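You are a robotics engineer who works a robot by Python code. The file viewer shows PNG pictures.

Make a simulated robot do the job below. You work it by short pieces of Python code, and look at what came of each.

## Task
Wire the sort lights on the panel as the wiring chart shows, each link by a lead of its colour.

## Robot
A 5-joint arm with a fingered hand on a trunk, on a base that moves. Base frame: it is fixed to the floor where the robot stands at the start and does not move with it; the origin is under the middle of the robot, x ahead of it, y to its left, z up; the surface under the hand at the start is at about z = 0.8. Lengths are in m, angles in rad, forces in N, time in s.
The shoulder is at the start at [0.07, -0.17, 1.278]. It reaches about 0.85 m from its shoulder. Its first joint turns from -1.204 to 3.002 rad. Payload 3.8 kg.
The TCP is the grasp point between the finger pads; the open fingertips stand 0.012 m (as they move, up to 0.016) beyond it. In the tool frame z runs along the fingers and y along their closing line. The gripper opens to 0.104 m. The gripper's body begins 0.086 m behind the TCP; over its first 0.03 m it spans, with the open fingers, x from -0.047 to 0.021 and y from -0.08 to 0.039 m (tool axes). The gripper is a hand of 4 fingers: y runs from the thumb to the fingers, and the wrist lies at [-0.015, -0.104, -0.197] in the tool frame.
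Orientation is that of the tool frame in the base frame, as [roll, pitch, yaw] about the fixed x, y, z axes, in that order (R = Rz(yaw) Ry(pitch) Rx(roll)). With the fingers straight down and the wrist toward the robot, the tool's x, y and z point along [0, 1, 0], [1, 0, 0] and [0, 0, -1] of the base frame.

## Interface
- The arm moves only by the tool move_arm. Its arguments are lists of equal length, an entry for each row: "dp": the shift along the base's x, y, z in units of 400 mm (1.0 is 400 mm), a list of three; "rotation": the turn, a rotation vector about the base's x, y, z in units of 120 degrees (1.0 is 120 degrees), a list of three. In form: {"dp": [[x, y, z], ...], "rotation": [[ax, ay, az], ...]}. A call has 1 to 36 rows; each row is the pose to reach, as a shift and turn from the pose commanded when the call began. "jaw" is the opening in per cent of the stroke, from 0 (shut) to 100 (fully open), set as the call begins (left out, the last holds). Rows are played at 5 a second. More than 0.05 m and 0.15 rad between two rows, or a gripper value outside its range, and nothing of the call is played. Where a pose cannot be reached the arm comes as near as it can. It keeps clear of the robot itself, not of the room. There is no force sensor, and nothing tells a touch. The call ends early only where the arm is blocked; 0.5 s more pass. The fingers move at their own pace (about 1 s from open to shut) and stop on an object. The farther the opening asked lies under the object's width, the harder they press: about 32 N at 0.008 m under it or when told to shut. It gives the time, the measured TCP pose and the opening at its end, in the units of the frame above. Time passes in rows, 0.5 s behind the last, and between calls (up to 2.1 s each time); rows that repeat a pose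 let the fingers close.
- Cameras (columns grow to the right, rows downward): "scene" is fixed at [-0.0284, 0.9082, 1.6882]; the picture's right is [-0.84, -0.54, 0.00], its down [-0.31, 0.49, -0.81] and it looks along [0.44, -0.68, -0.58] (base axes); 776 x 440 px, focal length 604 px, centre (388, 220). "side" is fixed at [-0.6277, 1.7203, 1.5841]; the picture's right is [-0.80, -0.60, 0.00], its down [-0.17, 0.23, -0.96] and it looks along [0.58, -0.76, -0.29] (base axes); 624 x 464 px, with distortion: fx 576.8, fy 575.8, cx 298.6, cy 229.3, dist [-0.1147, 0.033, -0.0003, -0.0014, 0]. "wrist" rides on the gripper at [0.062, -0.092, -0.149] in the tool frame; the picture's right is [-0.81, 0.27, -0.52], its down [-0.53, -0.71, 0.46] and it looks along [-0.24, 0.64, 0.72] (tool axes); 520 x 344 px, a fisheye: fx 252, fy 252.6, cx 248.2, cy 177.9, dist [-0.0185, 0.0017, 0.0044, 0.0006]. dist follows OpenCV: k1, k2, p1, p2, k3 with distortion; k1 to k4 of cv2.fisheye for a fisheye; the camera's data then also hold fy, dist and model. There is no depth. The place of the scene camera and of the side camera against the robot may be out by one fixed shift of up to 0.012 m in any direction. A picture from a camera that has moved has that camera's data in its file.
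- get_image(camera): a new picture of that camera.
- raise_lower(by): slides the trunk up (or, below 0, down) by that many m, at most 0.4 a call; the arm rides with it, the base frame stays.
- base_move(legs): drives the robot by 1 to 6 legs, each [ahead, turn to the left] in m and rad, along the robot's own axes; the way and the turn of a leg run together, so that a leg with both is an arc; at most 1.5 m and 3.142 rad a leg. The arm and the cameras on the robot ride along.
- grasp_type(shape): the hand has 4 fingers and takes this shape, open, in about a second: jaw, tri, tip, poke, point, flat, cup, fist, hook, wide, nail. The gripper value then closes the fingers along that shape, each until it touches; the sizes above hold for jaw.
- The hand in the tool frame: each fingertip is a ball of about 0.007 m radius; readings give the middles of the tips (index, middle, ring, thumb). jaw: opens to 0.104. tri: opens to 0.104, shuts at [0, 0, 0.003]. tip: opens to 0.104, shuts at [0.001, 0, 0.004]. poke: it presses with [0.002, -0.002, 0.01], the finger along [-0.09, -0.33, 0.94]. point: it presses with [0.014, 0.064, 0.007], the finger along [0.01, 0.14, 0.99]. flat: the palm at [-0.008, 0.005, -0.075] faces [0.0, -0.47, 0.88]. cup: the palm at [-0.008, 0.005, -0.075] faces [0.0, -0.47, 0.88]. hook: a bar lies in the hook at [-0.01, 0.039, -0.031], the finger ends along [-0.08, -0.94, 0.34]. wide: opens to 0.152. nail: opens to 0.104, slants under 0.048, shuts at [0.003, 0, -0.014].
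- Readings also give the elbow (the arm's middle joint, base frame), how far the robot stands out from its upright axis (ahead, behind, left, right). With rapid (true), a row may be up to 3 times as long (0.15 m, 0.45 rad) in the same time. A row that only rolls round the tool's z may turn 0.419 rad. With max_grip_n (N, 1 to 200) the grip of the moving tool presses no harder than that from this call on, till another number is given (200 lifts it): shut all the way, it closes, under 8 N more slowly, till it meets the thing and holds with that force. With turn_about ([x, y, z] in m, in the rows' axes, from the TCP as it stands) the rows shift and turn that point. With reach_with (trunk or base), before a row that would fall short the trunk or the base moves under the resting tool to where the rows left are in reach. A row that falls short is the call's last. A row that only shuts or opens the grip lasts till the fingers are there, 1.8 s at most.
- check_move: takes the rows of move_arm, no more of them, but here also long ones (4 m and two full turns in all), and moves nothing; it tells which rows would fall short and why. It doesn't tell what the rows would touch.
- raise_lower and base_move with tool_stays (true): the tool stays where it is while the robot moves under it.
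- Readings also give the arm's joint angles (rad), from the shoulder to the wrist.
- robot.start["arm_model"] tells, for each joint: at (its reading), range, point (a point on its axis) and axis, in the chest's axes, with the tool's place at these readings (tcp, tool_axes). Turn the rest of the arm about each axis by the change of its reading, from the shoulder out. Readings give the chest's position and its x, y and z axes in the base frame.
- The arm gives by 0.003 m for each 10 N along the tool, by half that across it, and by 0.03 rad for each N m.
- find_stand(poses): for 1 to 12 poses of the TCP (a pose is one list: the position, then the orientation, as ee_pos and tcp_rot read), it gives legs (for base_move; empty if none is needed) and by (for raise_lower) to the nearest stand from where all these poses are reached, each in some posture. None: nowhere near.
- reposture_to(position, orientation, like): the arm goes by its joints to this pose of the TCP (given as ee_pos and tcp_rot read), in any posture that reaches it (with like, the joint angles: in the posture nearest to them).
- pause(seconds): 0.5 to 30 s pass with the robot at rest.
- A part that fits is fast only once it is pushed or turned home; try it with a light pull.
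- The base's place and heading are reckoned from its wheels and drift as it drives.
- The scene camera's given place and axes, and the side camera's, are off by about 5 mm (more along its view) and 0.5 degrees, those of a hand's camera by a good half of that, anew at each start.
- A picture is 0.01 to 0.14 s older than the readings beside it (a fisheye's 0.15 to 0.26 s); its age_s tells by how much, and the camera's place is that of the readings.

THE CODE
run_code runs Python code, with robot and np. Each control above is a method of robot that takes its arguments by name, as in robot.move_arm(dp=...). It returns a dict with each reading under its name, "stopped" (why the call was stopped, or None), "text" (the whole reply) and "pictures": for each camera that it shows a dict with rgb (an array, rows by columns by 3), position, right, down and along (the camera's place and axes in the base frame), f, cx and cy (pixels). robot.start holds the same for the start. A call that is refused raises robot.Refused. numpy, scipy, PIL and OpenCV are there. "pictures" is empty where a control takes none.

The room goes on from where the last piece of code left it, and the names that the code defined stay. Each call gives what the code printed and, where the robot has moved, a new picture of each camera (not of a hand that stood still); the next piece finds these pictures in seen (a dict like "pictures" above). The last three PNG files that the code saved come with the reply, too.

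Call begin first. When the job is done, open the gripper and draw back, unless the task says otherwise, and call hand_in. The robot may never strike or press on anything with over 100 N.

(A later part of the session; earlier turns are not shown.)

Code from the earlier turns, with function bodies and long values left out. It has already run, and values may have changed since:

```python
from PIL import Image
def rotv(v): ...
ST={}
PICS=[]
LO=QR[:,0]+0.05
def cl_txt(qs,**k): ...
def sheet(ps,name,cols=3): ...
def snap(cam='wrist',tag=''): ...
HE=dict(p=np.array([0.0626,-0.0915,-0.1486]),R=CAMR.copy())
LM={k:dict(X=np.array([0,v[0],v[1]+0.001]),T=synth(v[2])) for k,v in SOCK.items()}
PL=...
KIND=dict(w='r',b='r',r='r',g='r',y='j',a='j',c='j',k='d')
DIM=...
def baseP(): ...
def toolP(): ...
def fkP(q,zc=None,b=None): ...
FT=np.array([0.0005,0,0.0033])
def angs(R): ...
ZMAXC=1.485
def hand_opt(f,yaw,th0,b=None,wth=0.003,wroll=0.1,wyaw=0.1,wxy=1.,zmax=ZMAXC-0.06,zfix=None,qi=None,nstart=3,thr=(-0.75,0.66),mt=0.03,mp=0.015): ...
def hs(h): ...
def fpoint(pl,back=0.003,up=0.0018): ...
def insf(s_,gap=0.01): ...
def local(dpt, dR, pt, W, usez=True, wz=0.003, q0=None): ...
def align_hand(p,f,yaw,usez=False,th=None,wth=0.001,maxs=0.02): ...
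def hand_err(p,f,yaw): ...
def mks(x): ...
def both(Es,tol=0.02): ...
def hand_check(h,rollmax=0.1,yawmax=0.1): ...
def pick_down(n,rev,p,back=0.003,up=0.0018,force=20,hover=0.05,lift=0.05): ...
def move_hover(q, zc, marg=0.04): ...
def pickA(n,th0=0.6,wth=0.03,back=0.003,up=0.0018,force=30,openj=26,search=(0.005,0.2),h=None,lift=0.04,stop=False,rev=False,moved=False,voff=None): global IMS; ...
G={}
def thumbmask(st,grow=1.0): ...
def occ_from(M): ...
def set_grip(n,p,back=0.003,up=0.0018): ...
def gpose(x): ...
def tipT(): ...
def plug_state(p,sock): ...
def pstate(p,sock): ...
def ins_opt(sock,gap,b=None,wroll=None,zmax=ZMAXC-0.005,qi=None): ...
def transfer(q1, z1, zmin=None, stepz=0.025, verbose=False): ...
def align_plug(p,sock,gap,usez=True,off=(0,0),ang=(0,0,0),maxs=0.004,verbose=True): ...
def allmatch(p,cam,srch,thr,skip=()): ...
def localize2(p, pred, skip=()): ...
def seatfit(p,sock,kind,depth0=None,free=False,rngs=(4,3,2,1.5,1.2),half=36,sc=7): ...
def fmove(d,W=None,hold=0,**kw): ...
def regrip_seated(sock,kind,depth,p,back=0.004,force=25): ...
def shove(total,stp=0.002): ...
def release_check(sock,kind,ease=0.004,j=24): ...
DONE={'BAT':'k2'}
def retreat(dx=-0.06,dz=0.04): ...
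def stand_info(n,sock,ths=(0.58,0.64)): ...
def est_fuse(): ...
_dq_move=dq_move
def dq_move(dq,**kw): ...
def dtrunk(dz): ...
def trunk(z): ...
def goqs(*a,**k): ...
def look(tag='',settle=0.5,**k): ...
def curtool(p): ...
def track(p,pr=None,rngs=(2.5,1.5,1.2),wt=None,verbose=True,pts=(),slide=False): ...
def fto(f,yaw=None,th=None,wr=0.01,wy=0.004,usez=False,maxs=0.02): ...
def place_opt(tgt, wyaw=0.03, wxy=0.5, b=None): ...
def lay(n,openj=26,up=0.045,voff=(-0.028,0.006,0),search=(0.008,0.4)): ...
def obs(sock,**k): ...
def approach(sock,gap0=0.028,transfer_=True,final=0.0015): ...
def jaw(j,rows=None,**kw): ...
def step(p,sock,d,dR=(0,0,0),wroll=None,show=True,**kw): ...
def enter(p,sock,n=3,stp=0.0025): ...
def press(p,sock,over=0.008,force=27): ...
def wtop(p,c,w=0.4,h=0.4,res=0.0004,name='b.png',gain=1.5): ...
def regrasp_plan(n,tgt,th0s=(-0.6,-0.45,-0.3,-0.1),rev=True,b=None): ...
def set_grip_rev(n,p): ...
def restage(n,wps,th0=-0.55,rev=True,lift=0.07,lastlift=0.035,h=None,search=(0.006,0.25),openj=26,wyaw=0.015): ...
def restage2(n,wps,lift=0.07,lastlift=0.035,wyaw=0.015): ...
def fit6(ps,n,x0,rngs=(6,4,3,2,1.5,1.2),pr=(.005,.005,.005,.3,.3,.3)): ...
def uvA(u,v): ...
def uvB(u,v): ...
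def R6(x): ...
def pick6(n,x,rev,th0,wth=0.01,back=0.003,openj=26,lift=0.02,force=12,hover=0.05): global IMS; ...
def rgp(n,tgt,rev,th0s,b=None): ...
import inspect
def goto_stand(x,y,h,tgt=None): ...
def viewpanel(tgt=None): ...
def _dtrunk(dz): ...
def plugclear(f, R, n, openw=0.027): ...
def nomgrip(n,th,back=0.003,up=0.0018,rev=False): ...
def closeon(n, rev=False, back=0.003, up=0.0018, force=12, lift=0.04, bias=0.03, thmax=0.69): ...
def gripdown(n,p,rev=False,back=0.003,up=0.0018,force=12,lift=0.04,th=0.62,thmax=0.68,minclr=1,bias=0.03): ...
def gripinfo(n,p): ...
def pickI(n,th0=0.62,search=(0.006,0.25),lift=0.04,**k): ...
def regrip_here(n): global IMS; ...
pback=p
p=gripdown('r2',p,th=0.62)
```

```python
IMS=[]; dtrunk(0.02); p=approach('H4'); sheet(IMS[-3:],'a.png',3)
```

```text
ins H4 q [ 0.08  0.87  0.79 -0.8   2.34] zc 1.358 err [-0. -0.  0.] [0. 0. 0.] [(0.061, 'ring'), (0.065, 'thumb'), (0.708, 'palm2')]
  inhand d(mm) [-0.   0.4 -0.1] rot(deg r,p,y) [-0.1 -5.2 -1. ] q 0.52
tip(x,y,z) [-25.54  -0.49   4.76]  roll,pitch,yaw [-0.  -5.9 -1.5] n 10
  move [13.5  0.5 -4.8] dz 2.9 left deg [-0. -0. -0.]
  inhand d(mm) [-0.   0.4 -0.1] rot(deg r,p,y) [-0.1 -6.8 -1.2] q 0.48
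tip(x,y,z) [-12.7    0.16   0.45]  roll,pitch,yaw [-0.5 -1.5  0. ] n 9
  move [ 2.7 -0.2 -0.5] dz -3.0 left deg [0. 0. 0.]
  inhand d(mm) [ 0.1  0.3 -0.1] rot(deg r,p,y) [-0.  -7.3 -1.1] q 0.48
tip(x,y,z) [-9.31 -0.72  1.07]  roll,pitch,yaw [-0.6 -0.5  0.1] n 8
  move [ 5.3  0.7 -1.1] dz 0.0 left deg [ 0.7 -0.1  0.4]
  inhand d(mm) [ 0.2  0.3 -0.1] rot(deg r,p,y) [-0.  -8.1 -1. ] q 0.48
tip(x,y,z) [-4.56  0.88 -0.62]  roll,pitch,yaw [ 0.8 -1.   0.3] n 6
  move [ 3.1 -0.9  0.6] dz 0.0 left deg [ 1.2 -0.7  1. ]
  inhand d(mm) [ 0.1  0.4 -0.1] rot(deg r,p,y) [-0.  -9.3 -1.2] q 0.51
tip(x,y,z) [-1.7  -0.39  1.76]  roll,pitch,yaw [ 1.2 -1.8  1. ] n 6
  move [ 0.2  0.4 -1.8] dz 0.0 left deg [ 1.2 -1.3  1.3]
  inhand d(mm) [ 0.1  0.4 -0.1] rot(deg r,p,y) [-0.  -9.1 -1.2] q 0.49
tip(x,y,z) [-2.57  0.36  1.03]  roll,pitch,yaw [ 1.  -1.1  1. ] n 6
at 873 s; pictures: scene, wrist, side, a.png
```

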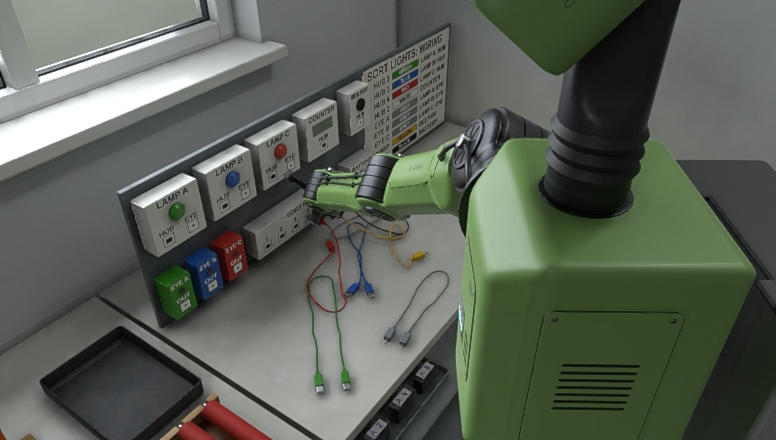

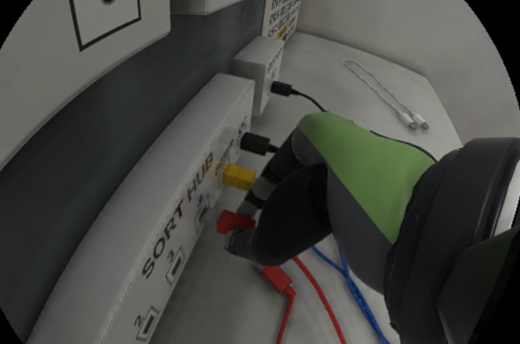

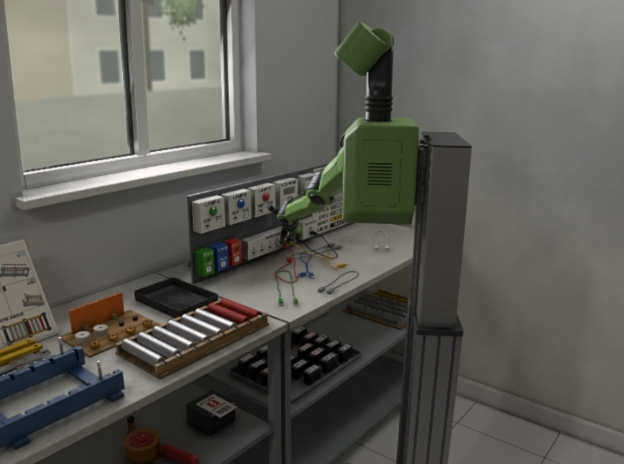

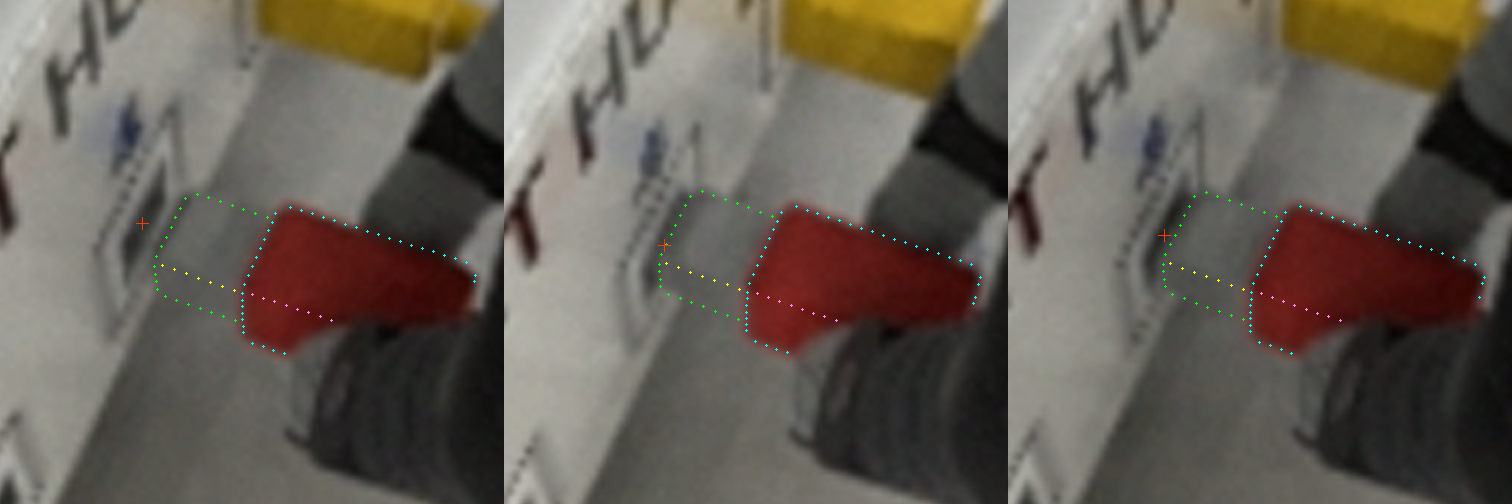

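```python
IMS=[]; jaw(0,rows=2,max_grip_n=16); p=obs('H4')
align_plug(p,'H4',0.003,ang=(-0.008,0,0)); p=obs('H4')
for i in range(3):
    align_plug(p,'H4',0.0015,usez=False,ang=(-0.008,0,0)); p=obs('H4'); e,a=plug_state(p,'H4')
    if np.abs(e[1:]).max()<0.0005: break
print('cam',p['P']['position'] if 'position' in p['P'] else p['P'].keys(),angs(p['tR']))
if np.abs(e[1:]).max()<0.0006:
    p,ok=enter(p,'H4'); print(ok)
sheet(IMS[-6:],'a.png',3)
```

```text
inhand d(mm) [ 0.6  0.1 -0. ] rot(deg r,p,y) [ -0.  -10.7  -1.8] q 0.51
tip(x,y,z) [-1.88 -0.35  1.94]  roll,pitch,yaw [ 1.  -2.7  0.3] n 6
  move [-1.1  0.4 -1.9] dz -8.8 left deg [ 0. -0.  0.]
  inhand d(mm) [ 0.6  0.1 -0. ] rot(deg r,p,y) [  0.  -10.9  -2.1] q 0.52
tip(x,y,z) [-2.83 -0.39 -0.42]  roll,pitch,yaw [-0.2 -0.3  0.1] n 5
  move [1.3 0.4 0.4] dz 0.0 left deg [ 0.4 -0.3  0.4]
  inhand d(mm) [-0.1  0.1 -0.1] rot(deg r,p,y) [-0.1 -9.3 -1.5] q 0.50
tip(x,y,z) [-1.8   0.63 -0.28]  roll,pitch,yaw [-0.2  1.5  0.7] n 4
  move [ 0.3 -0.6  0.3] dz 0.0 left deg [ 0.2 -0.   0.1]
  inhand d(mm) [-0.1  0.1 -0.1] rot(deg r,p,y) [-0.  -9.1 -1.5] q 0.48
tip(x,y,z) [-1.93 -0.34 -1.19]  roll,pitch,yaw [-0.1  0.6  0.2] n 4
  move [0.4 0.3 1.2] dz 0.0 left deg [ 0.1 -0.   0.1]
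  inhand d(mm) [-0.1  0.1 -0. ] rot(deg r,p,y) [-0.  -8.7 -1.3] q 0.48
tip(x,y,z) [-1.76  0.04  0.48]  roll,pitch,yaw [-0.6 -0.   0.3] n 6
cam [-0.0477  0.1128  1.022 ] (np.float64(0.022054907515182364), np.float64(0.4624106685980717), np.float64(-0.014060581535548494))
cmd 0.7 n 7 lag [-0.2 -0.5  1.2] | inhand [ 0.   0.4 -0. ] [-0.1  1.8  0.1] q 0.47 | tip(x,y,z) [0.34 0.   0.86]  roll,pitch,yaw [-0.2  1.6  0.8]
cmd 3.2 n 6 lag [ 0.  -0.8 -0.4] | inhand [-0.7  0.5 -0. ] [-0.2  2.   2. ] q 0.49 | tip(x,y,z) [1.73 0.29 0.65]  roll,pitch,yaw [0.3 1.4 2.9]
cmd 5.7 n 5 lag [ 0.3  0.7 -0.8] | inhand [-0.6  0.3 -0. ] [-0.2  1.9  1.1] q 0.46 | tip(x,y,z) [4.44 0.46 0.13]  roll,pitch,yaw [0.7 0.8 2.7]
True
at 886 s; pictures: scene, wrist, side, a.png
```

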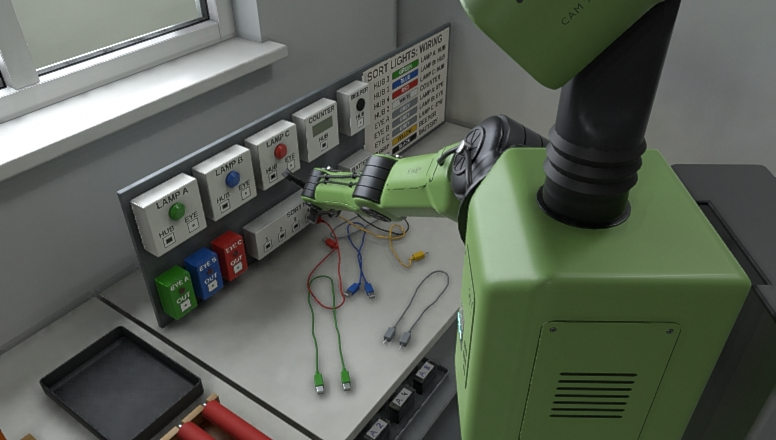

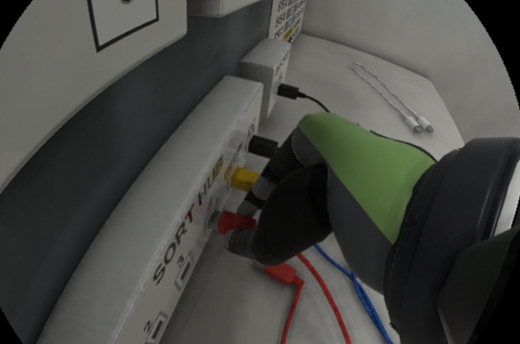

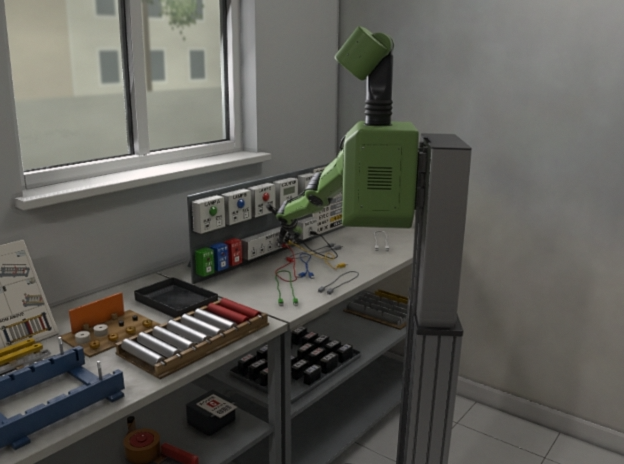

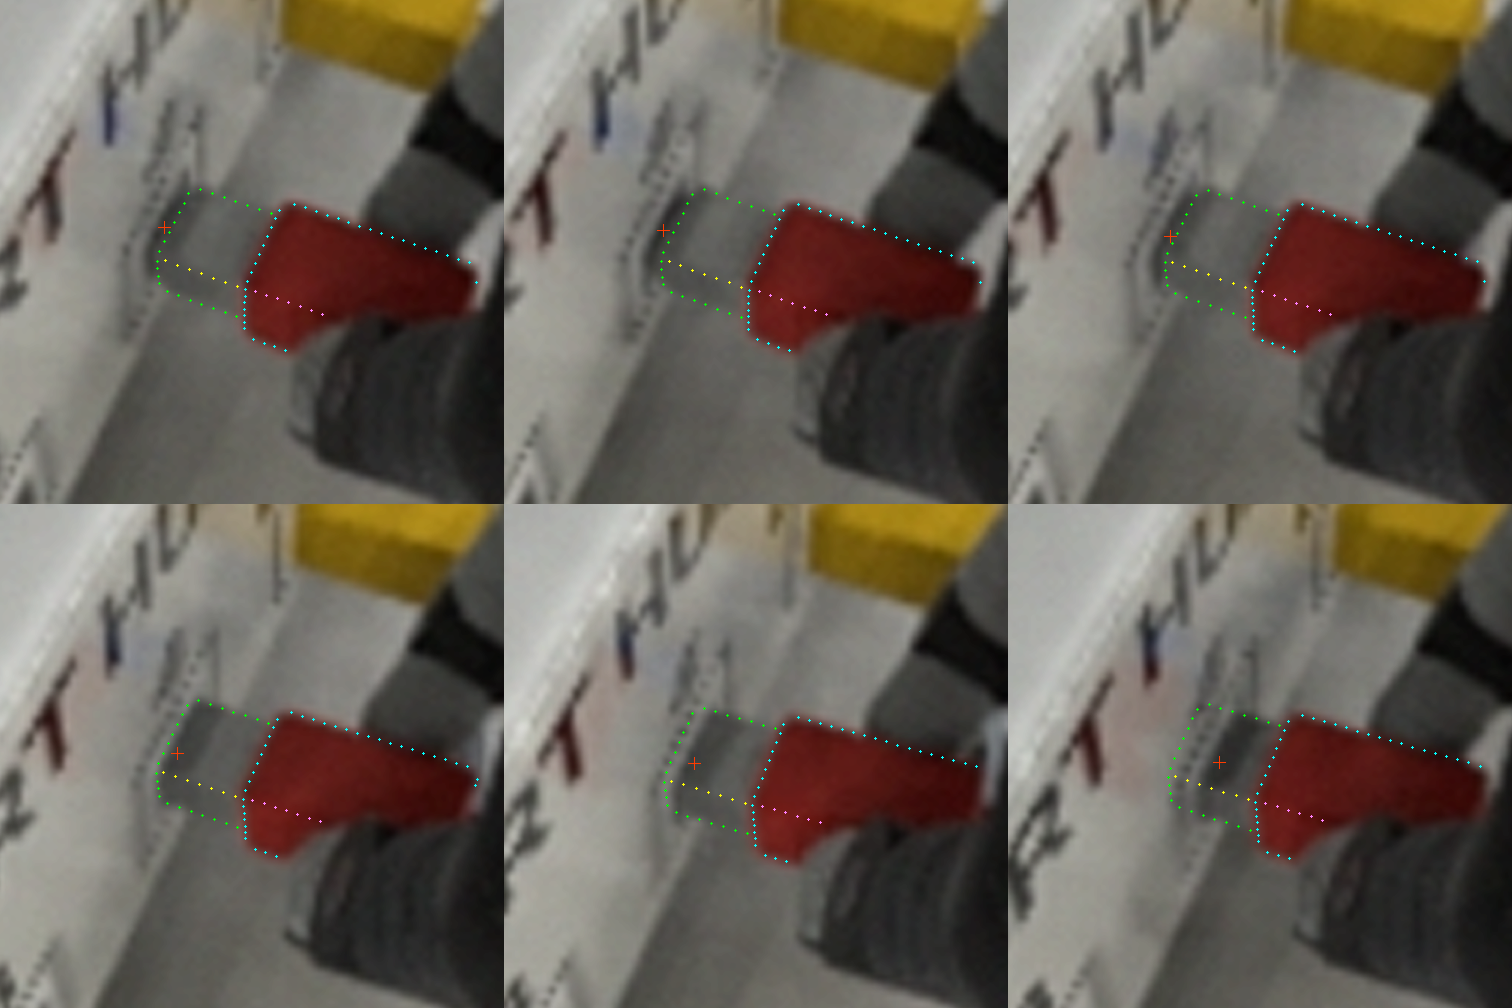

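```python
IMS=[]; p=press(p,'H4'); sheet(IMS,'a.png',3)
```

```text
cmd 8.5 n 6 lag [-0.7  0.3 -0. ] | inhand [-1.  -0.1 -0. ] [-0.3  1.8  0.9] q 0.47 | tip(x,y,z) [5.51 0.41 0.55]  roll,pitch,yaw [ 1.  -0.1  3.1]
cmd 11.2 n 2 lag [-1.4 -0.8 -0.4] | inhand [-1.3  0.  -0. ] [-0.2  2.5  1.4] q 0.43 | tip(x,y,z) [5.82 0.29 0.36]  roll,pitch,yaw [ 1.3 -0.4  4.1]
cmd 13.9 n 2 lag [-1.4 -0.2 -0.4] | inhand [-1.6 -0.1 -0. ] [-0.2  2.5  1.7] q 0.49 | tip(x,y,z) [6.01 0.5  0.47]  roll,pitch,yaw [ 1.4 -1.2  4.8]
cmd 16.7 n 3 lag [-1.4 -0.5 -0.4] | inhand [-1.8  0.1 -0. ] [-0.2  2.5  2. ] q 0.44 | tip(x,y,z) [6.31 0.75 0.7 ]  roll,pitch,yaw [ 1.5 -2.1  5.6]
cmd 19.4 n 7 lag [-0.9 -0.4  0.2] | inhand [-2.1  0.2 -0. ] [-0.2  3.1  2. ] q 0.39 | tip(x,y,z) [6.9  0.87 1.24]  roll,pitch,yaw [ 1.5 -2.3  6.1]
loc n=4 med=0.16 max=0.18 dcam [-0.3 -0.8  0. ] seg [-0.7722 -0.0349  0.0381]
seat H4 depth 11.5 of 12.0 (gap 0.5) yz [-0.1  0. ] rpy [0.1 0.9 2.1] q 0.35
at 898 s; pictures: scene, wrist, side, a.png
```

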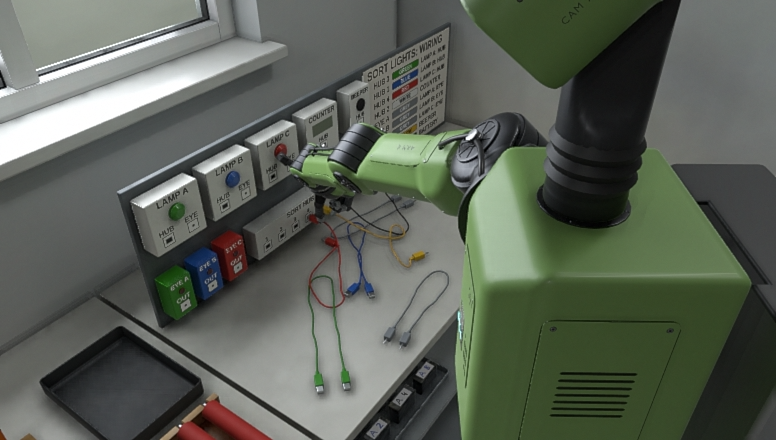

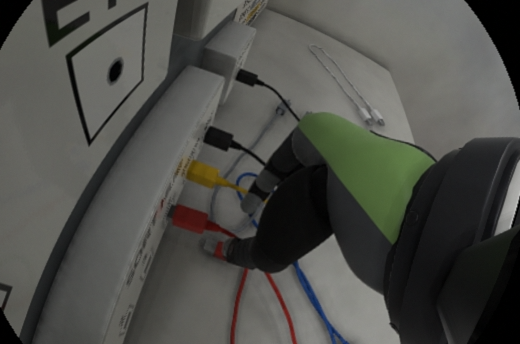

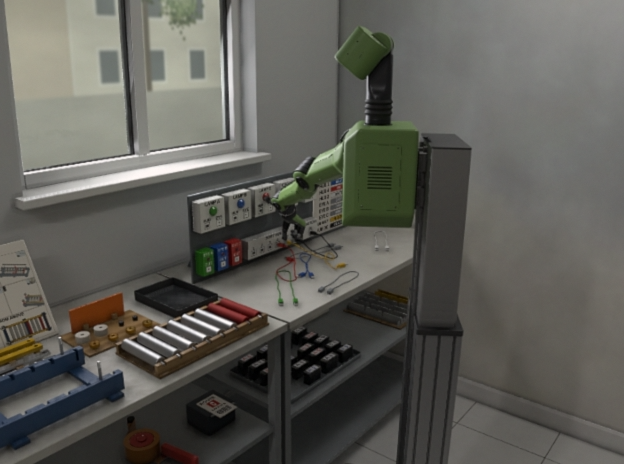

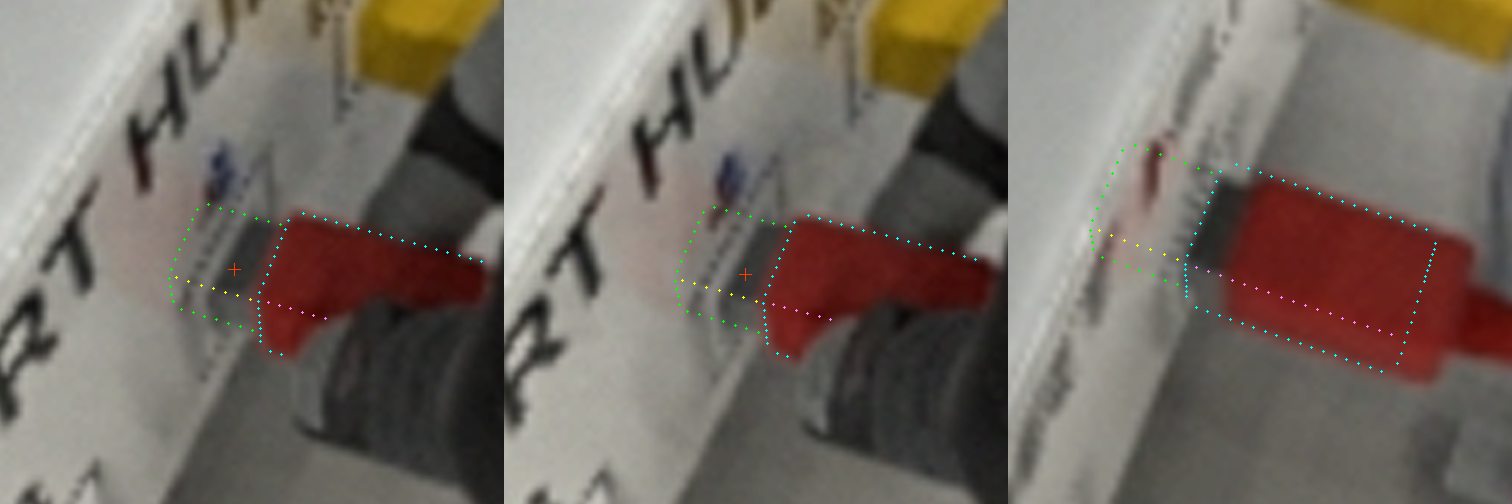

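```python
DONE.pop('H4',None)
print(p['P']['position'],angs(p['tR']),p['tp']+p['tR']@FT,ST['q']); print(angs(toolP()[1]))
ps=robot.get_image(camera='scene')['pictures']['scene']; pd=robot.get_image(camera='side')['pictures']['side']
a=Image.fromarray(np.clip(ps['rgb'][120:230,245:365]*1.4,0,255).astype(np.uint8)).resize((840,770),Image.BICUBIC)
b=Image.fromarray(np.clip(pd['rgb'][175:255,240:330]*1.4,0,255).astype(np.uint8)).resize((866,770),Image.BICUBIC)
Image.fromarray(np.hstack([np.array(a),np.array(b)])).save('a.png')
```

```text
[-0.0281  0.0944  1.0483] (np.float64(-0.07665132304437061), np.float64(0.2338526689325216), np.float64(0.0780615311202695)) [-0.0555  0.0166  0.8795] [ 0.782  0.874  0.054 -0.845  1.682]
(np.float64(-0.07598832589640576), np.float64(0.23431599445860407), np.float64(0.07699477916045395))
at 898 s; pictures: a.png
```

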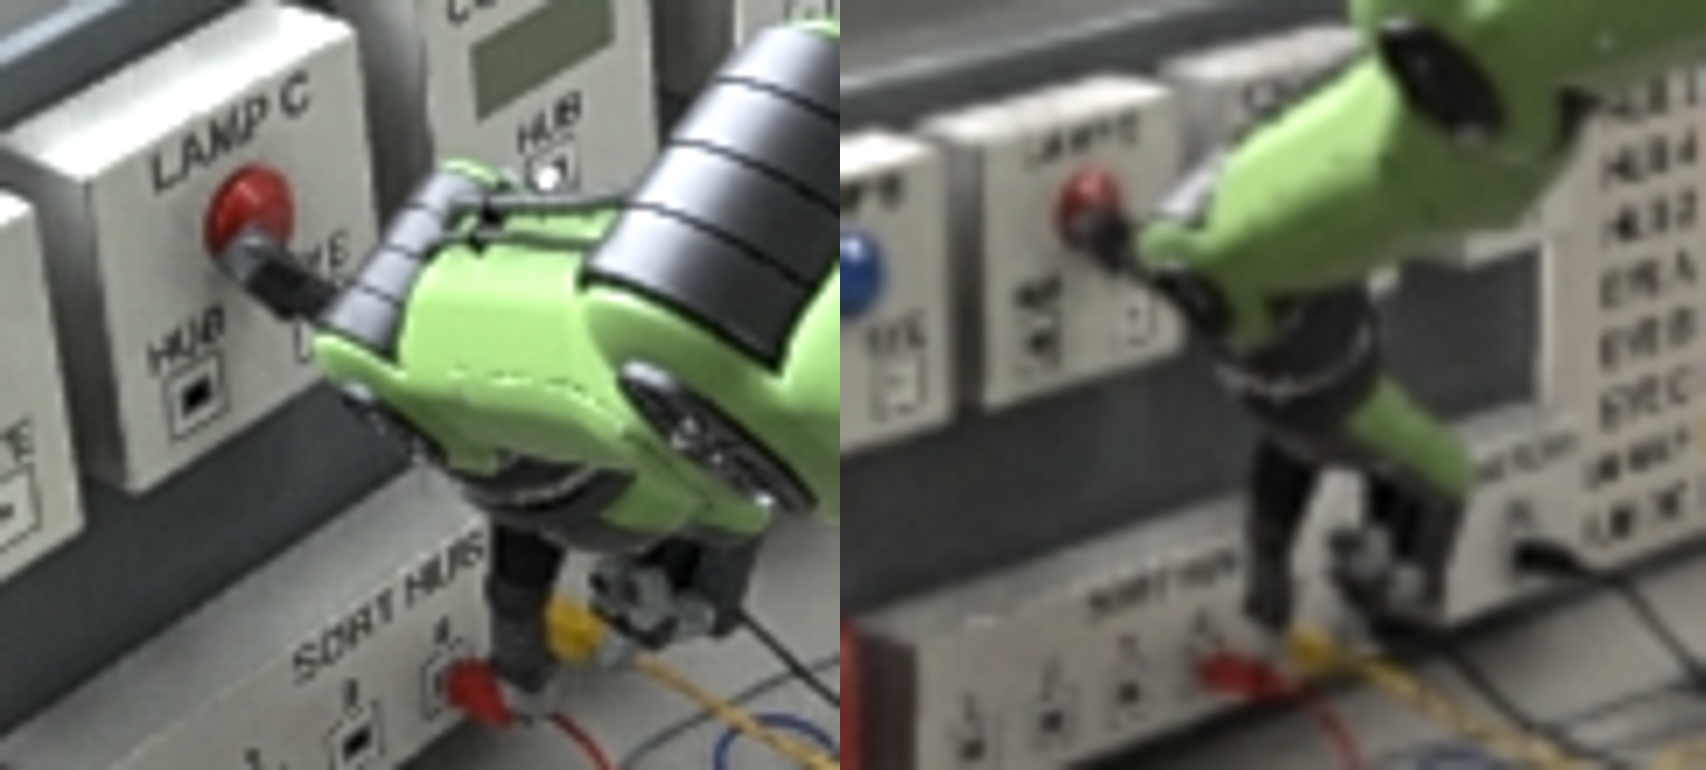

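```python
print(type(PICS),len(PICS)); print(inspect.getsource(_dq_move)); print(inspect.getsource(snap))
for a in PICS[-16:]:
    s=a['st']; 
    print(a.get('tag'),np.round(s['q'],3),'zc %.3f'%s['cp'][2],np.round(angs(a['tR']),3) if 'tR' in a else '',(a['tp']+a['tR']@HE['p']).round(4) if 'tR' in a else '')
q0=ST['q'].copy()
for dq in np.eye(5)*0.02:
    a,A=fkP(q0);b_,B_=fkP(q0+dq); print(dq,'cam',((b_+B_@HE['p']-a-A@HE['p'])*1000).round(1),'ft',((b_+B_@FT-a-A@FT)*1000).round(1))
```

```text
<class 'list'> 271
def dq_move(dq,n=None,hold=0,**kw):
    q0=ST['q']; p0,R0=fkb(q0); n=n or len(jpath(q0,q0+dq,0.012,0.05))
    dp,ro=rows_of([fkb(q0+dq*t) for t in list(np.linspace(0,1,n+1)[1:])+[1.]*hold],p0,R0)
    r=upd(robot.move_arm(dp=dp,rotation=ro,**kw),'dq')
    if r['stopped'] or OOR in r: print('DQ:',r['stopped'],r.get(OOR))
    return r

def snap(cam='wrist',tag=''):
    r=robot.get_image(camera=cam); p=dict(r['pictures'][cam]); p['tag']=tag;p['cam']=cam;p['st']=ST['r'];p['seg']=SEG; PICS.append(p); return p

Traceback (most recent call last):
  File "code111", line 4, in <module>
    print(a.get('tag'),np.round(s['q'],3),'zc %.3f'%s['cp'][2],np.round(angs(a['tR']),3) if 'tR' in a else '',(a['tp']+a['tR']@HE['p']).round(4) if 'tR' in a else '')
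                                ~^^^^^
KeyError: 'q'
at 898 s; pictures: none, as the robot has not moved
```

```python
print([k for k in PICS[-1]['st'].keys()])
jk=[k for k in PICS[-1]['st'].keys() if 'joint' in k][0]
for a in PICS[-16:]:
    s=a['st']; 
    print(a.get('tag'),np.round(np.array(s[jk])[[0,1,3,5,6]],3),np.round(s['ee_pos'],4),np.round(angs(a['tR']),3) if 'tR' in a else '',(a['tp']+a['tR']@HE['p']).round(4) if 'tR' in a else '')
q0=ST['q'].copy()
for dq in np.eye(5)*0.02:
    a,A=fkP(q0);b_,B_=fkP(q0+dq); print(dq,'cam',((b_+B_@HE['p']-a-A@HE['p'])*1000).round(1),'ft',((b_+B_@FT-a-A@FT)*1000).round(1))
```

```text
['stopped', 'text', 'time_s', 'ee_pos', 'tcp_rot', 'grip_width', 'shape', 'fingertips', 'joint angles', 'elbow', 'trunk travel left (down, up)', 'robot x, y, heading', 'stands out', 'chest position', 'chest axes']
 [ 0.501  0.833  0.283 -0.63   1.934] [0.7421 0.0235 0.8622] [0.032 0.483 0.017] [-0.052   0.1063  1.0249]
 [ 0.492  0.833  0.297 -0.646  1.932] [0.7411 0.0249 0.8632] [0.033 0.475 0.013] [-0.0515  0.1077  1.0243]
 [ 0.492  0.833  0.297 -0.646  1.932] [0.7411 0.0249 0.8633] [0.032 0.475 0.013] [-0.0514  0.1076  1.0245]
 [ 0.494  0.84   0.339 -0.726  1.894] [0.74   0.0247 0.8623] [ 0.033  0.428 -0.006] [-0.0448  0.111   1.0223]
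 [ 0.497  0.841  0.344 -0.735  1.89 ] [0.7422 0.0253 0.863 ] [ 0.032  0.426 -0.006] [-0.0426  0.1117  1.0232]
 [ 0.478  0.84   0.361 -0.73   1.923] [0.7423 0.025  0.8603] [ 0.023  0.445 -0.004] [-0.045   0.1107  1.0219]
 [ 0.429  0.841  0.428 -0.752  1.963] [0.7421 0.0255 0.863 ] [ 0.022  0.462 -0.014] [-0.0477  0.1128  1.022 ]
ins [ 0.482  0.84   0.344 -0.693  1.927] [0.7442 0.0239 0.8633] [ 0.03   0.465 -0.005] [-0.0467  0.1105  1.024 ]
ins [ 0.492  0.843  0.33  -0.684  1.923] [0.7453 0.0228 0.8628] [0.033 0.474 0.003] [-0.0461  0.1082  1.0242]
ins [ 0.522  0.841  0.279 -0.637  1.902] [0.7484 0.0242 0.8619] [0.045 0.483 0.011] [-0.0461  0.107   1.0239]
ins [ 0.543  0.84   0.239 -0.592  1.895] [0.7496 0.0246 0.863 ] [0.055 0.497 0.019] [-0.0478  0.1056  1.0243]
ins [ 0.541  0.84   0.225 -0.56   1.899] [0.7503 0.0237 0.8627] [0.063 0.512 0.021] [-0.0504  0.1042  1.0238]
ins [ 0.534  0.84   0.225 -0.539  1.909] [0.7508 0.0235 0.8623] [0.071 0.528 0.022] [-0.0531  0.1035  1.0232]
ins [ 0.539  0.84   0.204 -0.501  1.906] [0.7516 0.0225 0.8622] [0.081 0.543 0.023] [-0.0558  0.1025  1.0227]
ins [ 0.529  0.84   0.209 -0.487  1.916] [0.7524 0.022  0.8637] [0.089 0.558 0.023] [-0.058   0.102   1.0226]
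 [ 0.782  0.874  0.054 -0.845  1.682] [0.7166 0.0239 0.8822] [-0.077  0.234  0.078] [-0.0281  0.0944  1.0483]
[0.02 0.   0.   0.   0.  ] cam [5.  3.3 7.1] ft [7.8 5.2 5.8]
[0.   0.02 0.   0.   0.  ] cam [ -1.3 -11.9   7.7] ft [ -1.1 -13.5   8.4]
[0.   0.   0.02 0.   0.  ] cam [4.2 3.  5.3] ft [7.9 2.4 5. ]
[0.   0.   0.   0.02 0.  ] cam [0.7 0.8 1.4] ft [4.3 0.2 1.1]
[0.   0.   0.   0.   0.02] cam [ 0.1 -1.3  0.9] ft [ 0.7 -0.3  0.3]
at 898 s; pictures: none, as the robot has not moved
```

```python
for s in (0.015,0.02,0.03,0.04,0.05,0.05):
    dq_move(np.array([-s,0,0,0,0])); dtrunk(s*0.33)
    tp,tR=toolP(); print(ST['q'].round(3),'cam',(tp+tR@HE['p']).round(3),'ft',(tp+tR@FT).round(3))
dtrunk(0.03)
q1=np.array([0.0,0.87,0.95,-0.9,2.3])
for t in np.linspace(0,1,6):
    a,A=fkP(ST['q']+(q1-ST['q'])*t); print(t,(a+A@HE['p']).round(3),(a+A@FT).round(3))
```

```text
[ 0.77   0.876  0.051 -0.848  1.681] cam [-0.031  0.092  1.047] ft [-0.061  0.013  0.879]
[ 0.756  0.876  0.051 -0.85   1.679] cam [-0.037  0.089  1.047] ft [-0.069  0.009  0.88 ]
[ 0.721  0.874  0.049 -0.845  1.681] cam [-0.045  0.084  1.047] ft [-0.081  0.     0.883]
[ 0.682  0.873  0.042 -0.836  1.684] cam [-0.057  0.077  1.047] ft [-0.098 -0.01   0.885]
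[ 0.635  0.874  0.038 -0.834  1.681] cam [-0.071  0.066  1.048] ft [-0.12  -0.025  0.89 ]
[ 0.581  0.874  0.051 -0.848  1.681] cam [-0.085  0.057  1.05 ] ft [-0.14  -0.039  0.898]
0.0 [-0.086  0.058  1.079] [-0.141 -0.038  0.928]
0.2 [-0.077  0.062  1.088] [-0.114 -0.042  0.936]
0.4 [-0.074  0.074  1.096] [-0.091 -0.035  0.944]
0.6000000000000001 [-0.078  0.092  1.101] [-0.075 -0.018  0.949]
0.8 [-0.088  0.114  1.105] [-0.066  0.008  0.952]
1.0 [-0.105  0.139  1.108] [-0.066  0.041  0.952]
at 910 s; pictures: scene, wrist, side
```

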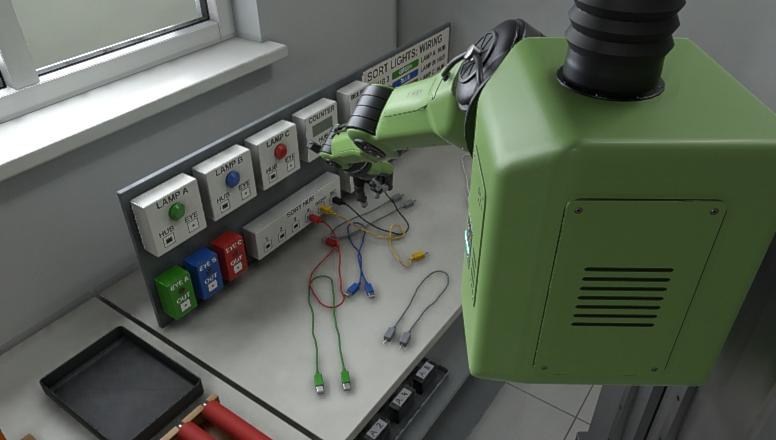

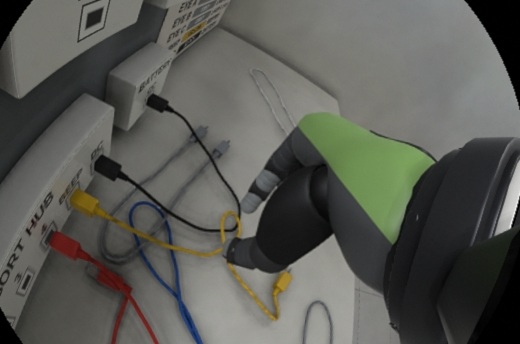

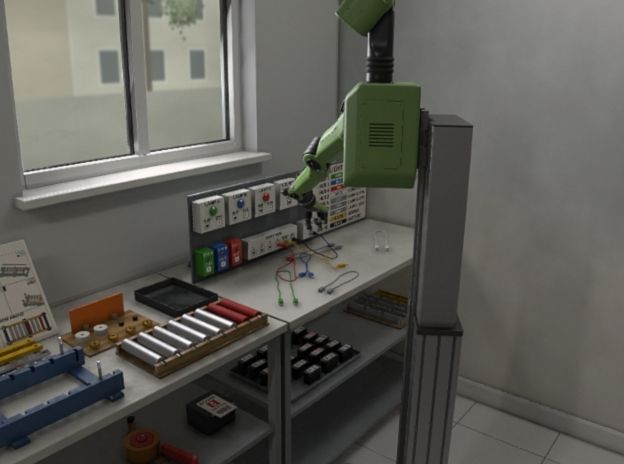

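```python
LO[2]=0.40
dq_move(np.array([-0.1,0,0,0,0]))
goqs([np.array([0.3,0.87,0.35,-0.85,1.9]),np.array([-0.15,0.87,0.95,-0.9,2.3])]); print(ST['q'])
for b in [tuple(baseP()),(-0.765,0.41,0.62),(-0.765,0.40,0.56),(-0.765,0.38,0.62),(-0.765,0.36,0.6)]:
    print(np.round(b,2))
    for s in ['H4','H3']:
      for th in (0.62,0.54):
        h=hand_opt(insf(s,-0.008),0,th,wth=0.1,zmax=ZMAXC,b=b,mp=-0.01); print('  ',s,hs(h))
```

```text
[-0.154  0.871  0.958 -0.902  2.302]
[-0.77  0.45  0.59]
   H4 q [ 0.33  0.88  0.6  -0.76  2.15] zc 1.319 err [-0. -0.  0.] dyaw 0.00 th 0.62 roll 0.00
   H4 q [ 0.43  0.87  0.5  -0.78  2.02] zc 1.320 err [-0.   0.1  0. ] dyaw -0.00 th 0.54 roll -0.00
   H3 q [ 0.23  0.87  0.87 -0.97  2.22] zc 1.304 err [-0. -0.  0.] dyaw 0.00 th 0.62 roll 0.00
   H3 q [ 0.33  0.84  0.76 -0.97  2.1 ] zc 1.315 err [-0. -0.  0.] dyaw 0.00 th 0.54 roll 0.00
[-0.76  0.41  0.62]
   H4 q [ 0.19  0.87  0.79 -0.88  2.27] zc 1.329 err [-0. -0.  0.] dyaw 0.00 th 0.62 roll 0.00
   H4 q [ 0.3   0.84  0.65 -0.87  2.14] zc 1.341 err [-0. -0.  0.] dyaw 0.00 th 0.54 roll 0.00
   H3 q [ 0.15  0.86  1.02 -1.09  2.31] zc 1.305 err [-0. -0.  0.] dyaw 0.00 th 0.62 roll 0.00
   H3 q [ 0.23  0.83  0.91 -1.08  2.2 ] zc 1.321 err [-0. -0.  0.] dyaw 0.00 th 0.54 roll 0.00
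[-0.76  0.4   0.56]
   H4 q [ 0.22  0.86  0.97 -1.04  2.21] zc 1.293 err [-0. -0.  0.] dyaw 0.00 th 0.62 roll 0.00
   H4 q [ 0.31  0.83  0.86 -1.04  2.1 ] zc 1.306 err [-0. -0.  0.] dyaw 0.00 th 0.54 roll 0.00
   H3 q [ 0.21  0.86  1.19 -1.25  2.22] zc 1.256 err [-0. -0.  0.] dyaw 0.00 th 0.62 roll 0.00
   H3 q [ 0.28  0.83  1.1  -1.26  2.12] zc 1.270 err [-0. -0.  0.] dyaw 0.00 th 0.54 roll 0.00
[-0.76  0.38  0.62]
   H4 q [ 0.16  0.87  0.94 -1.02  2.3 ] zc 1.315 err [-0. -0.  0.] dyaw 0.00 th 0.62 roll 0.00
   H4 q [ 0.25  0.83  0.82 -1.01  2.18] zc 1.330 err [-0. -0.  0.] dyaw 0.00 th 0.54 roll 0.00
   H3 q [ 0.14  0.86  1.16 -1.22  2.31] zc 1.282 err [-0. -0.  0.] dyaw 0.00 th 0.62 roll 0.00
   H3 q [ 0.22  0.83  1.05 -1.22  2.21] zc 1.299 err [-0. -0.  0.] dyaw 0.00 th 0.54 roll 0.00
[-0.76  0.36  0.6 ]
   H4 q [ 0.16  0.86  1.08 -1.14  2.28] zc 1.290 err [-0. -0.  0.] dyaw 0.00 th 0.62 roll 0.00
   H4 q [ 0.25  0.83  0.97 -1.14  2.17] zc 1.306 err [-0. -0.  0.] dyaw 0.00 th 0.54 roll 0.00
   H3 q [ 0.18  0.86  1.28 -1.36  2.26] zc 1.247 err [-0. -0.  0.] dyaw 0.00 th 0.62 roll 0.00
   H3 q [ 0.25  0.83  1.19 -1.36  2.17] zc 1.262 err [-0. -0.  0.] dyaw 0.00 th 0.54 roll 0.00
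at 913 s; pictures: scene, wrist, side
```

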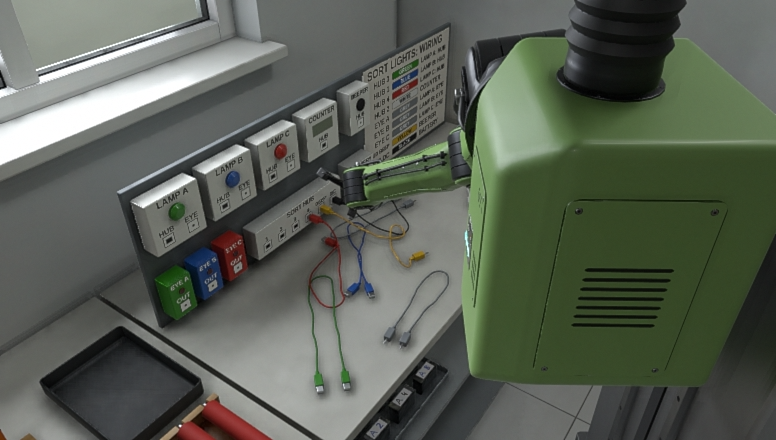

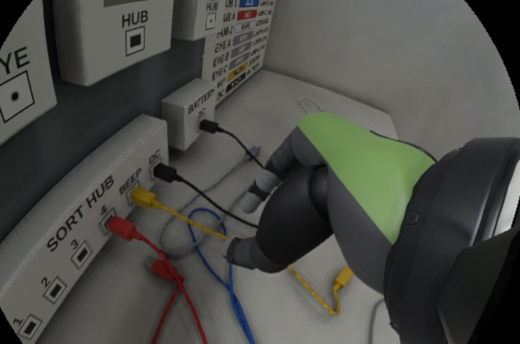

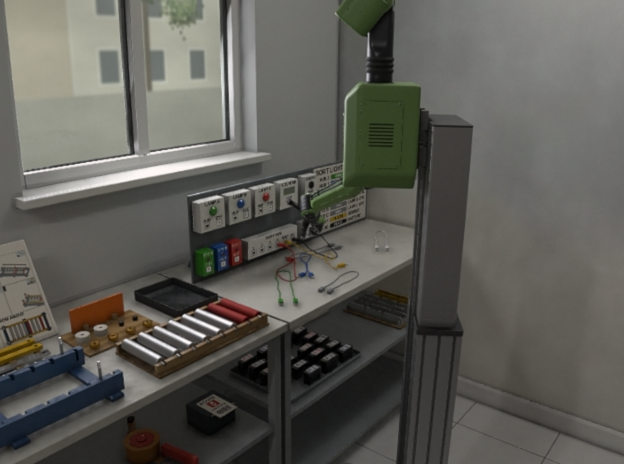

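```python
def hover_seated(sock,kind,depth,th=0.62,back=0.004):
    global IMS
    IMS=[]; f=LM[sock]['X']+[depth-DIM[kind]['tl']-0.013-back,0,0.0005]
    h=hand_opt(f,0.0,th,wth=0.1,zmax=ZMAXC-0.025,mp=0.003); print(hs(h))
    dq,dz,er,ep=local(np.array([-0.035,0,0]),np.zeros(3),FT,np.eye(3)*0.03,False,q0=h['q'])
    if abs(ST['r']['grip_width']-0.025)>0.003: jaw(24)
    move_hover(h['q']+dq,h['zc']+0.025,marg=0.03); p=look(skip=(sock,)); IMS.extend(seatfit(p,sock,kind,depth0=depth)); print(angs(p['tR'])); return p
p=goto_stand(-0.768,0.40,0.57)
p=hover_seated('H4','r',0.0065); sheet(IMS,'a.png',1)
```

```text
base [-0.7681  0.3982  0.565 ] t 928.5
view q [-0.35  1.06  1.8  -0.77 -0.47] tcp [-0.089  0.164  1.053] cam [-0.27   0.165  1.094] pix [169. 109.] [(0.231, 'tip'), (0.069, 'tip'), (0.707, 'upper')]
loc n=30 med=0.07 max=0.18 dcam [ 0.5  1.6 -0.5] seg [-0.7715 -0.0339  0.0392]
base [-0.7679  0.3994  0.566 ]
q [ 0.16  0.86  0.99 -1.03  2.26] zc 1.306 err [-0. -0.  0.] dyaw 0.00 th 0.62 roll 0.00
loc n=10 med=0.10 max=0.20 dcam [ 1.6 -0.7 -0.2] seg [-0.7708 -0.0342  0.0393]
seat H4 depth 6.7 of 12.0 (gap 5.3) yz [-0.2  0.1] rpy [0.  1.5 2.2] q 0.44
(np.float64(-0.00682650125927509), np.float64(0.6335781619738856), np.float64(-0.031188946486287075))
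at 944 s; pictures: scene, wrist, side, a.png
```

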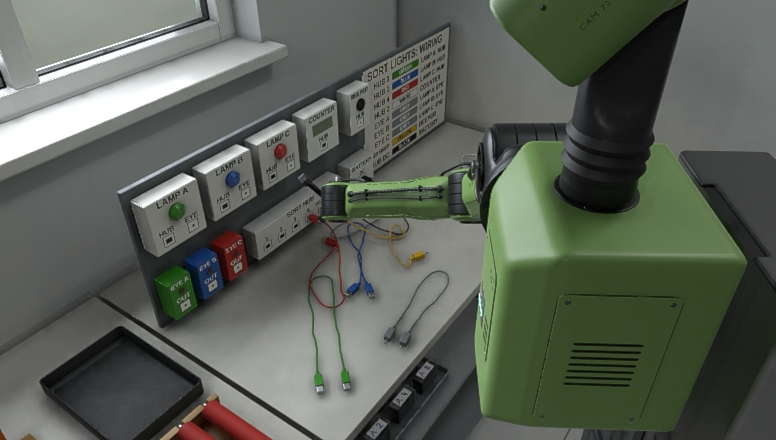

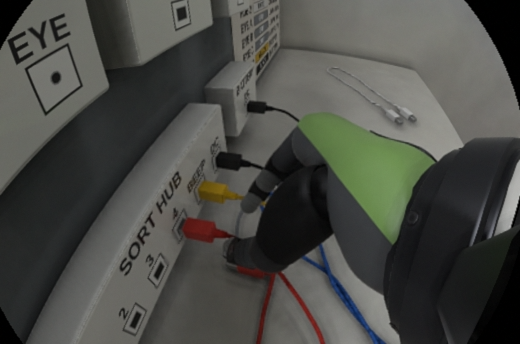

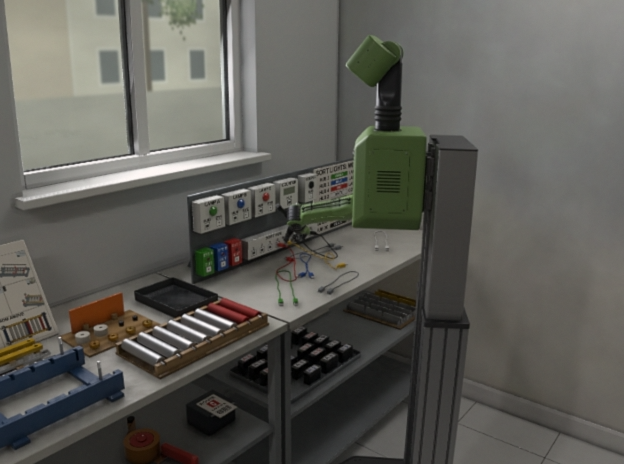

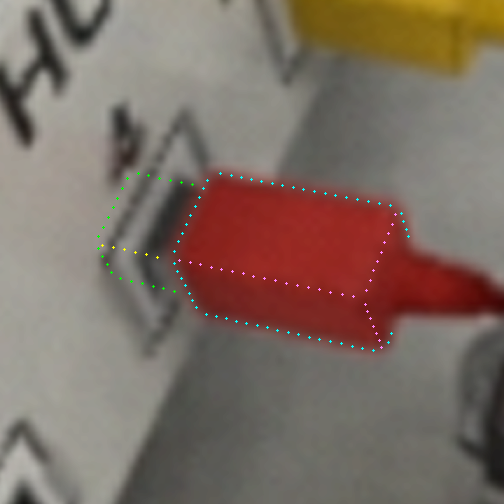

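```python
def grip_seated(sock,n,p,back=0.004,force=14,bias=0.02):
    kind=KIND[n[0]]; x=ST['seat'].copy(); R=rotv(x[3:]); c=LM[sock]['X']+[0,x[1],x[2]]+R@[x[0]-DIM[kind]['tl']-0.013,0,0]
    f=c+R@[-back,0,0.001]; yw=bias
    align_hand(p,f+[-0.002,0,0.02],yw,wth=0.02); p=look(skip=(sock,),verbose=False); print(hand_err(p,f,yw))
    d=f-(p['tp']+p['tR']@FT); fmove([d[0],d[1],0]); dtrunk(d[2])
    p=look(skip=(sock,),verbose=False); print(hand_err(p,f,yw))
    r=jaw(0,max_grip_n=force); print('grip',r['grip_width'],r['fingertips'][0],r['fingertips'][3]); p=look(skip=(sock,),verbose=False)
    G.clear(); G.update(n=n,kind=kind,R0=p['tR'].T@R,t0=p['tR'].T@(c-p['tp']),x=np.zeros(6)); G['piv']=G['R0'].T@(FT-G['t0']); G['R'],G['t']=G['R0'],G['t0']
    IMS.append(track(p,pts=[LM[sock]['X']])); print(pstate(p,sock)); G['xref']=G['x'].copy(); G['cmd']=plug_state(p,sock)[0][0]; return p
IMS=[]; p=grip_seated('H4','r2',p)
jaw(0,rows=3,max_grip_n=27)
for i in range(4): p=step(p,'H4',[0.0027,0,0]); print('   q',ST['q'].round(2))
sheet(IMS,'a.png',3)
```

```text
align d [33.4 -0.1 -3.4] dR [31.  0. 27.] dz 0.0 left [2. 6. 1.]
err(along,left,up) [-2.   1.  19.8] dyaw -0.002 th 0.63 roll 0.005
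err(along,left,up) [-0.7 -0.4 -0.1] dyaw -0.002 th 0.63 roll 0.005
grip 0.0096 [0.0034, 0.0115, 0.0042] [0.0008, -0.0122, 0.0027]
  inhand d(mm) [ 0.2 -0.9  0.2] rot(deg r,p,y) [0.3 2.4 0.1] q 0.45
tip(x,y,z) [ 6.88 -0.74 -1.23]  roll,pitch,yaw [0.3 3.9 2.3]
cmd 9.6 n 7 lag [-0.9  0.7  0.6] | inhand [-2.   1.1 -0.1] [-0.3  0.3 -1.8] q 0.41 | tip(x,y,z) [ 6.63 -0.06 -0.79]  roll,pitch,yaw [0.1 4.3 0.6]
   q [ 0.17  0.85  0.96 -0.98  2.25]
cmd 12.3 n 2 lag [-1.6 -0.4 -0.6] | inhand [-2.5  1.  -0.1] [-0.2  0.  -1. ] q 0.44 | tip(x,y,z) [ 7.15 -0.1  -1.22]  roll,pitch,yaw [0.2 4.2 1.6]
   q [ 0.18  0.85  0.94 -0.97  2.23]
cmd 15.0 n 6 lag [-1.4 -0.5  0.4] | inhand [-3.3  1.1 -0.1] [-0.4  1.  -0.1] q 0.42 | tip(x,y,z) [ 7.58 -0.07 -1.34]  roll,pitch,yaw [0.2 5.3 2.5]
   q [ 0.19  0.85  0.93 -0.97  2.22]
cmd 17.7 n 6 lag [ 0.4  0.8 -0.3] | inhand [-3.2  1.1 -0.1] [-0.3  0.2 -1.3] q 0.42 | tip(x,y,z) [10.86  0.04 -1.17]  roll,pitch,yaw [0.5 4.4 1.4]
   q [ 0.21  0.84  0.91 -0.96  2.22]
at 955 s; pictures: scene, wrist, side, a.png
```

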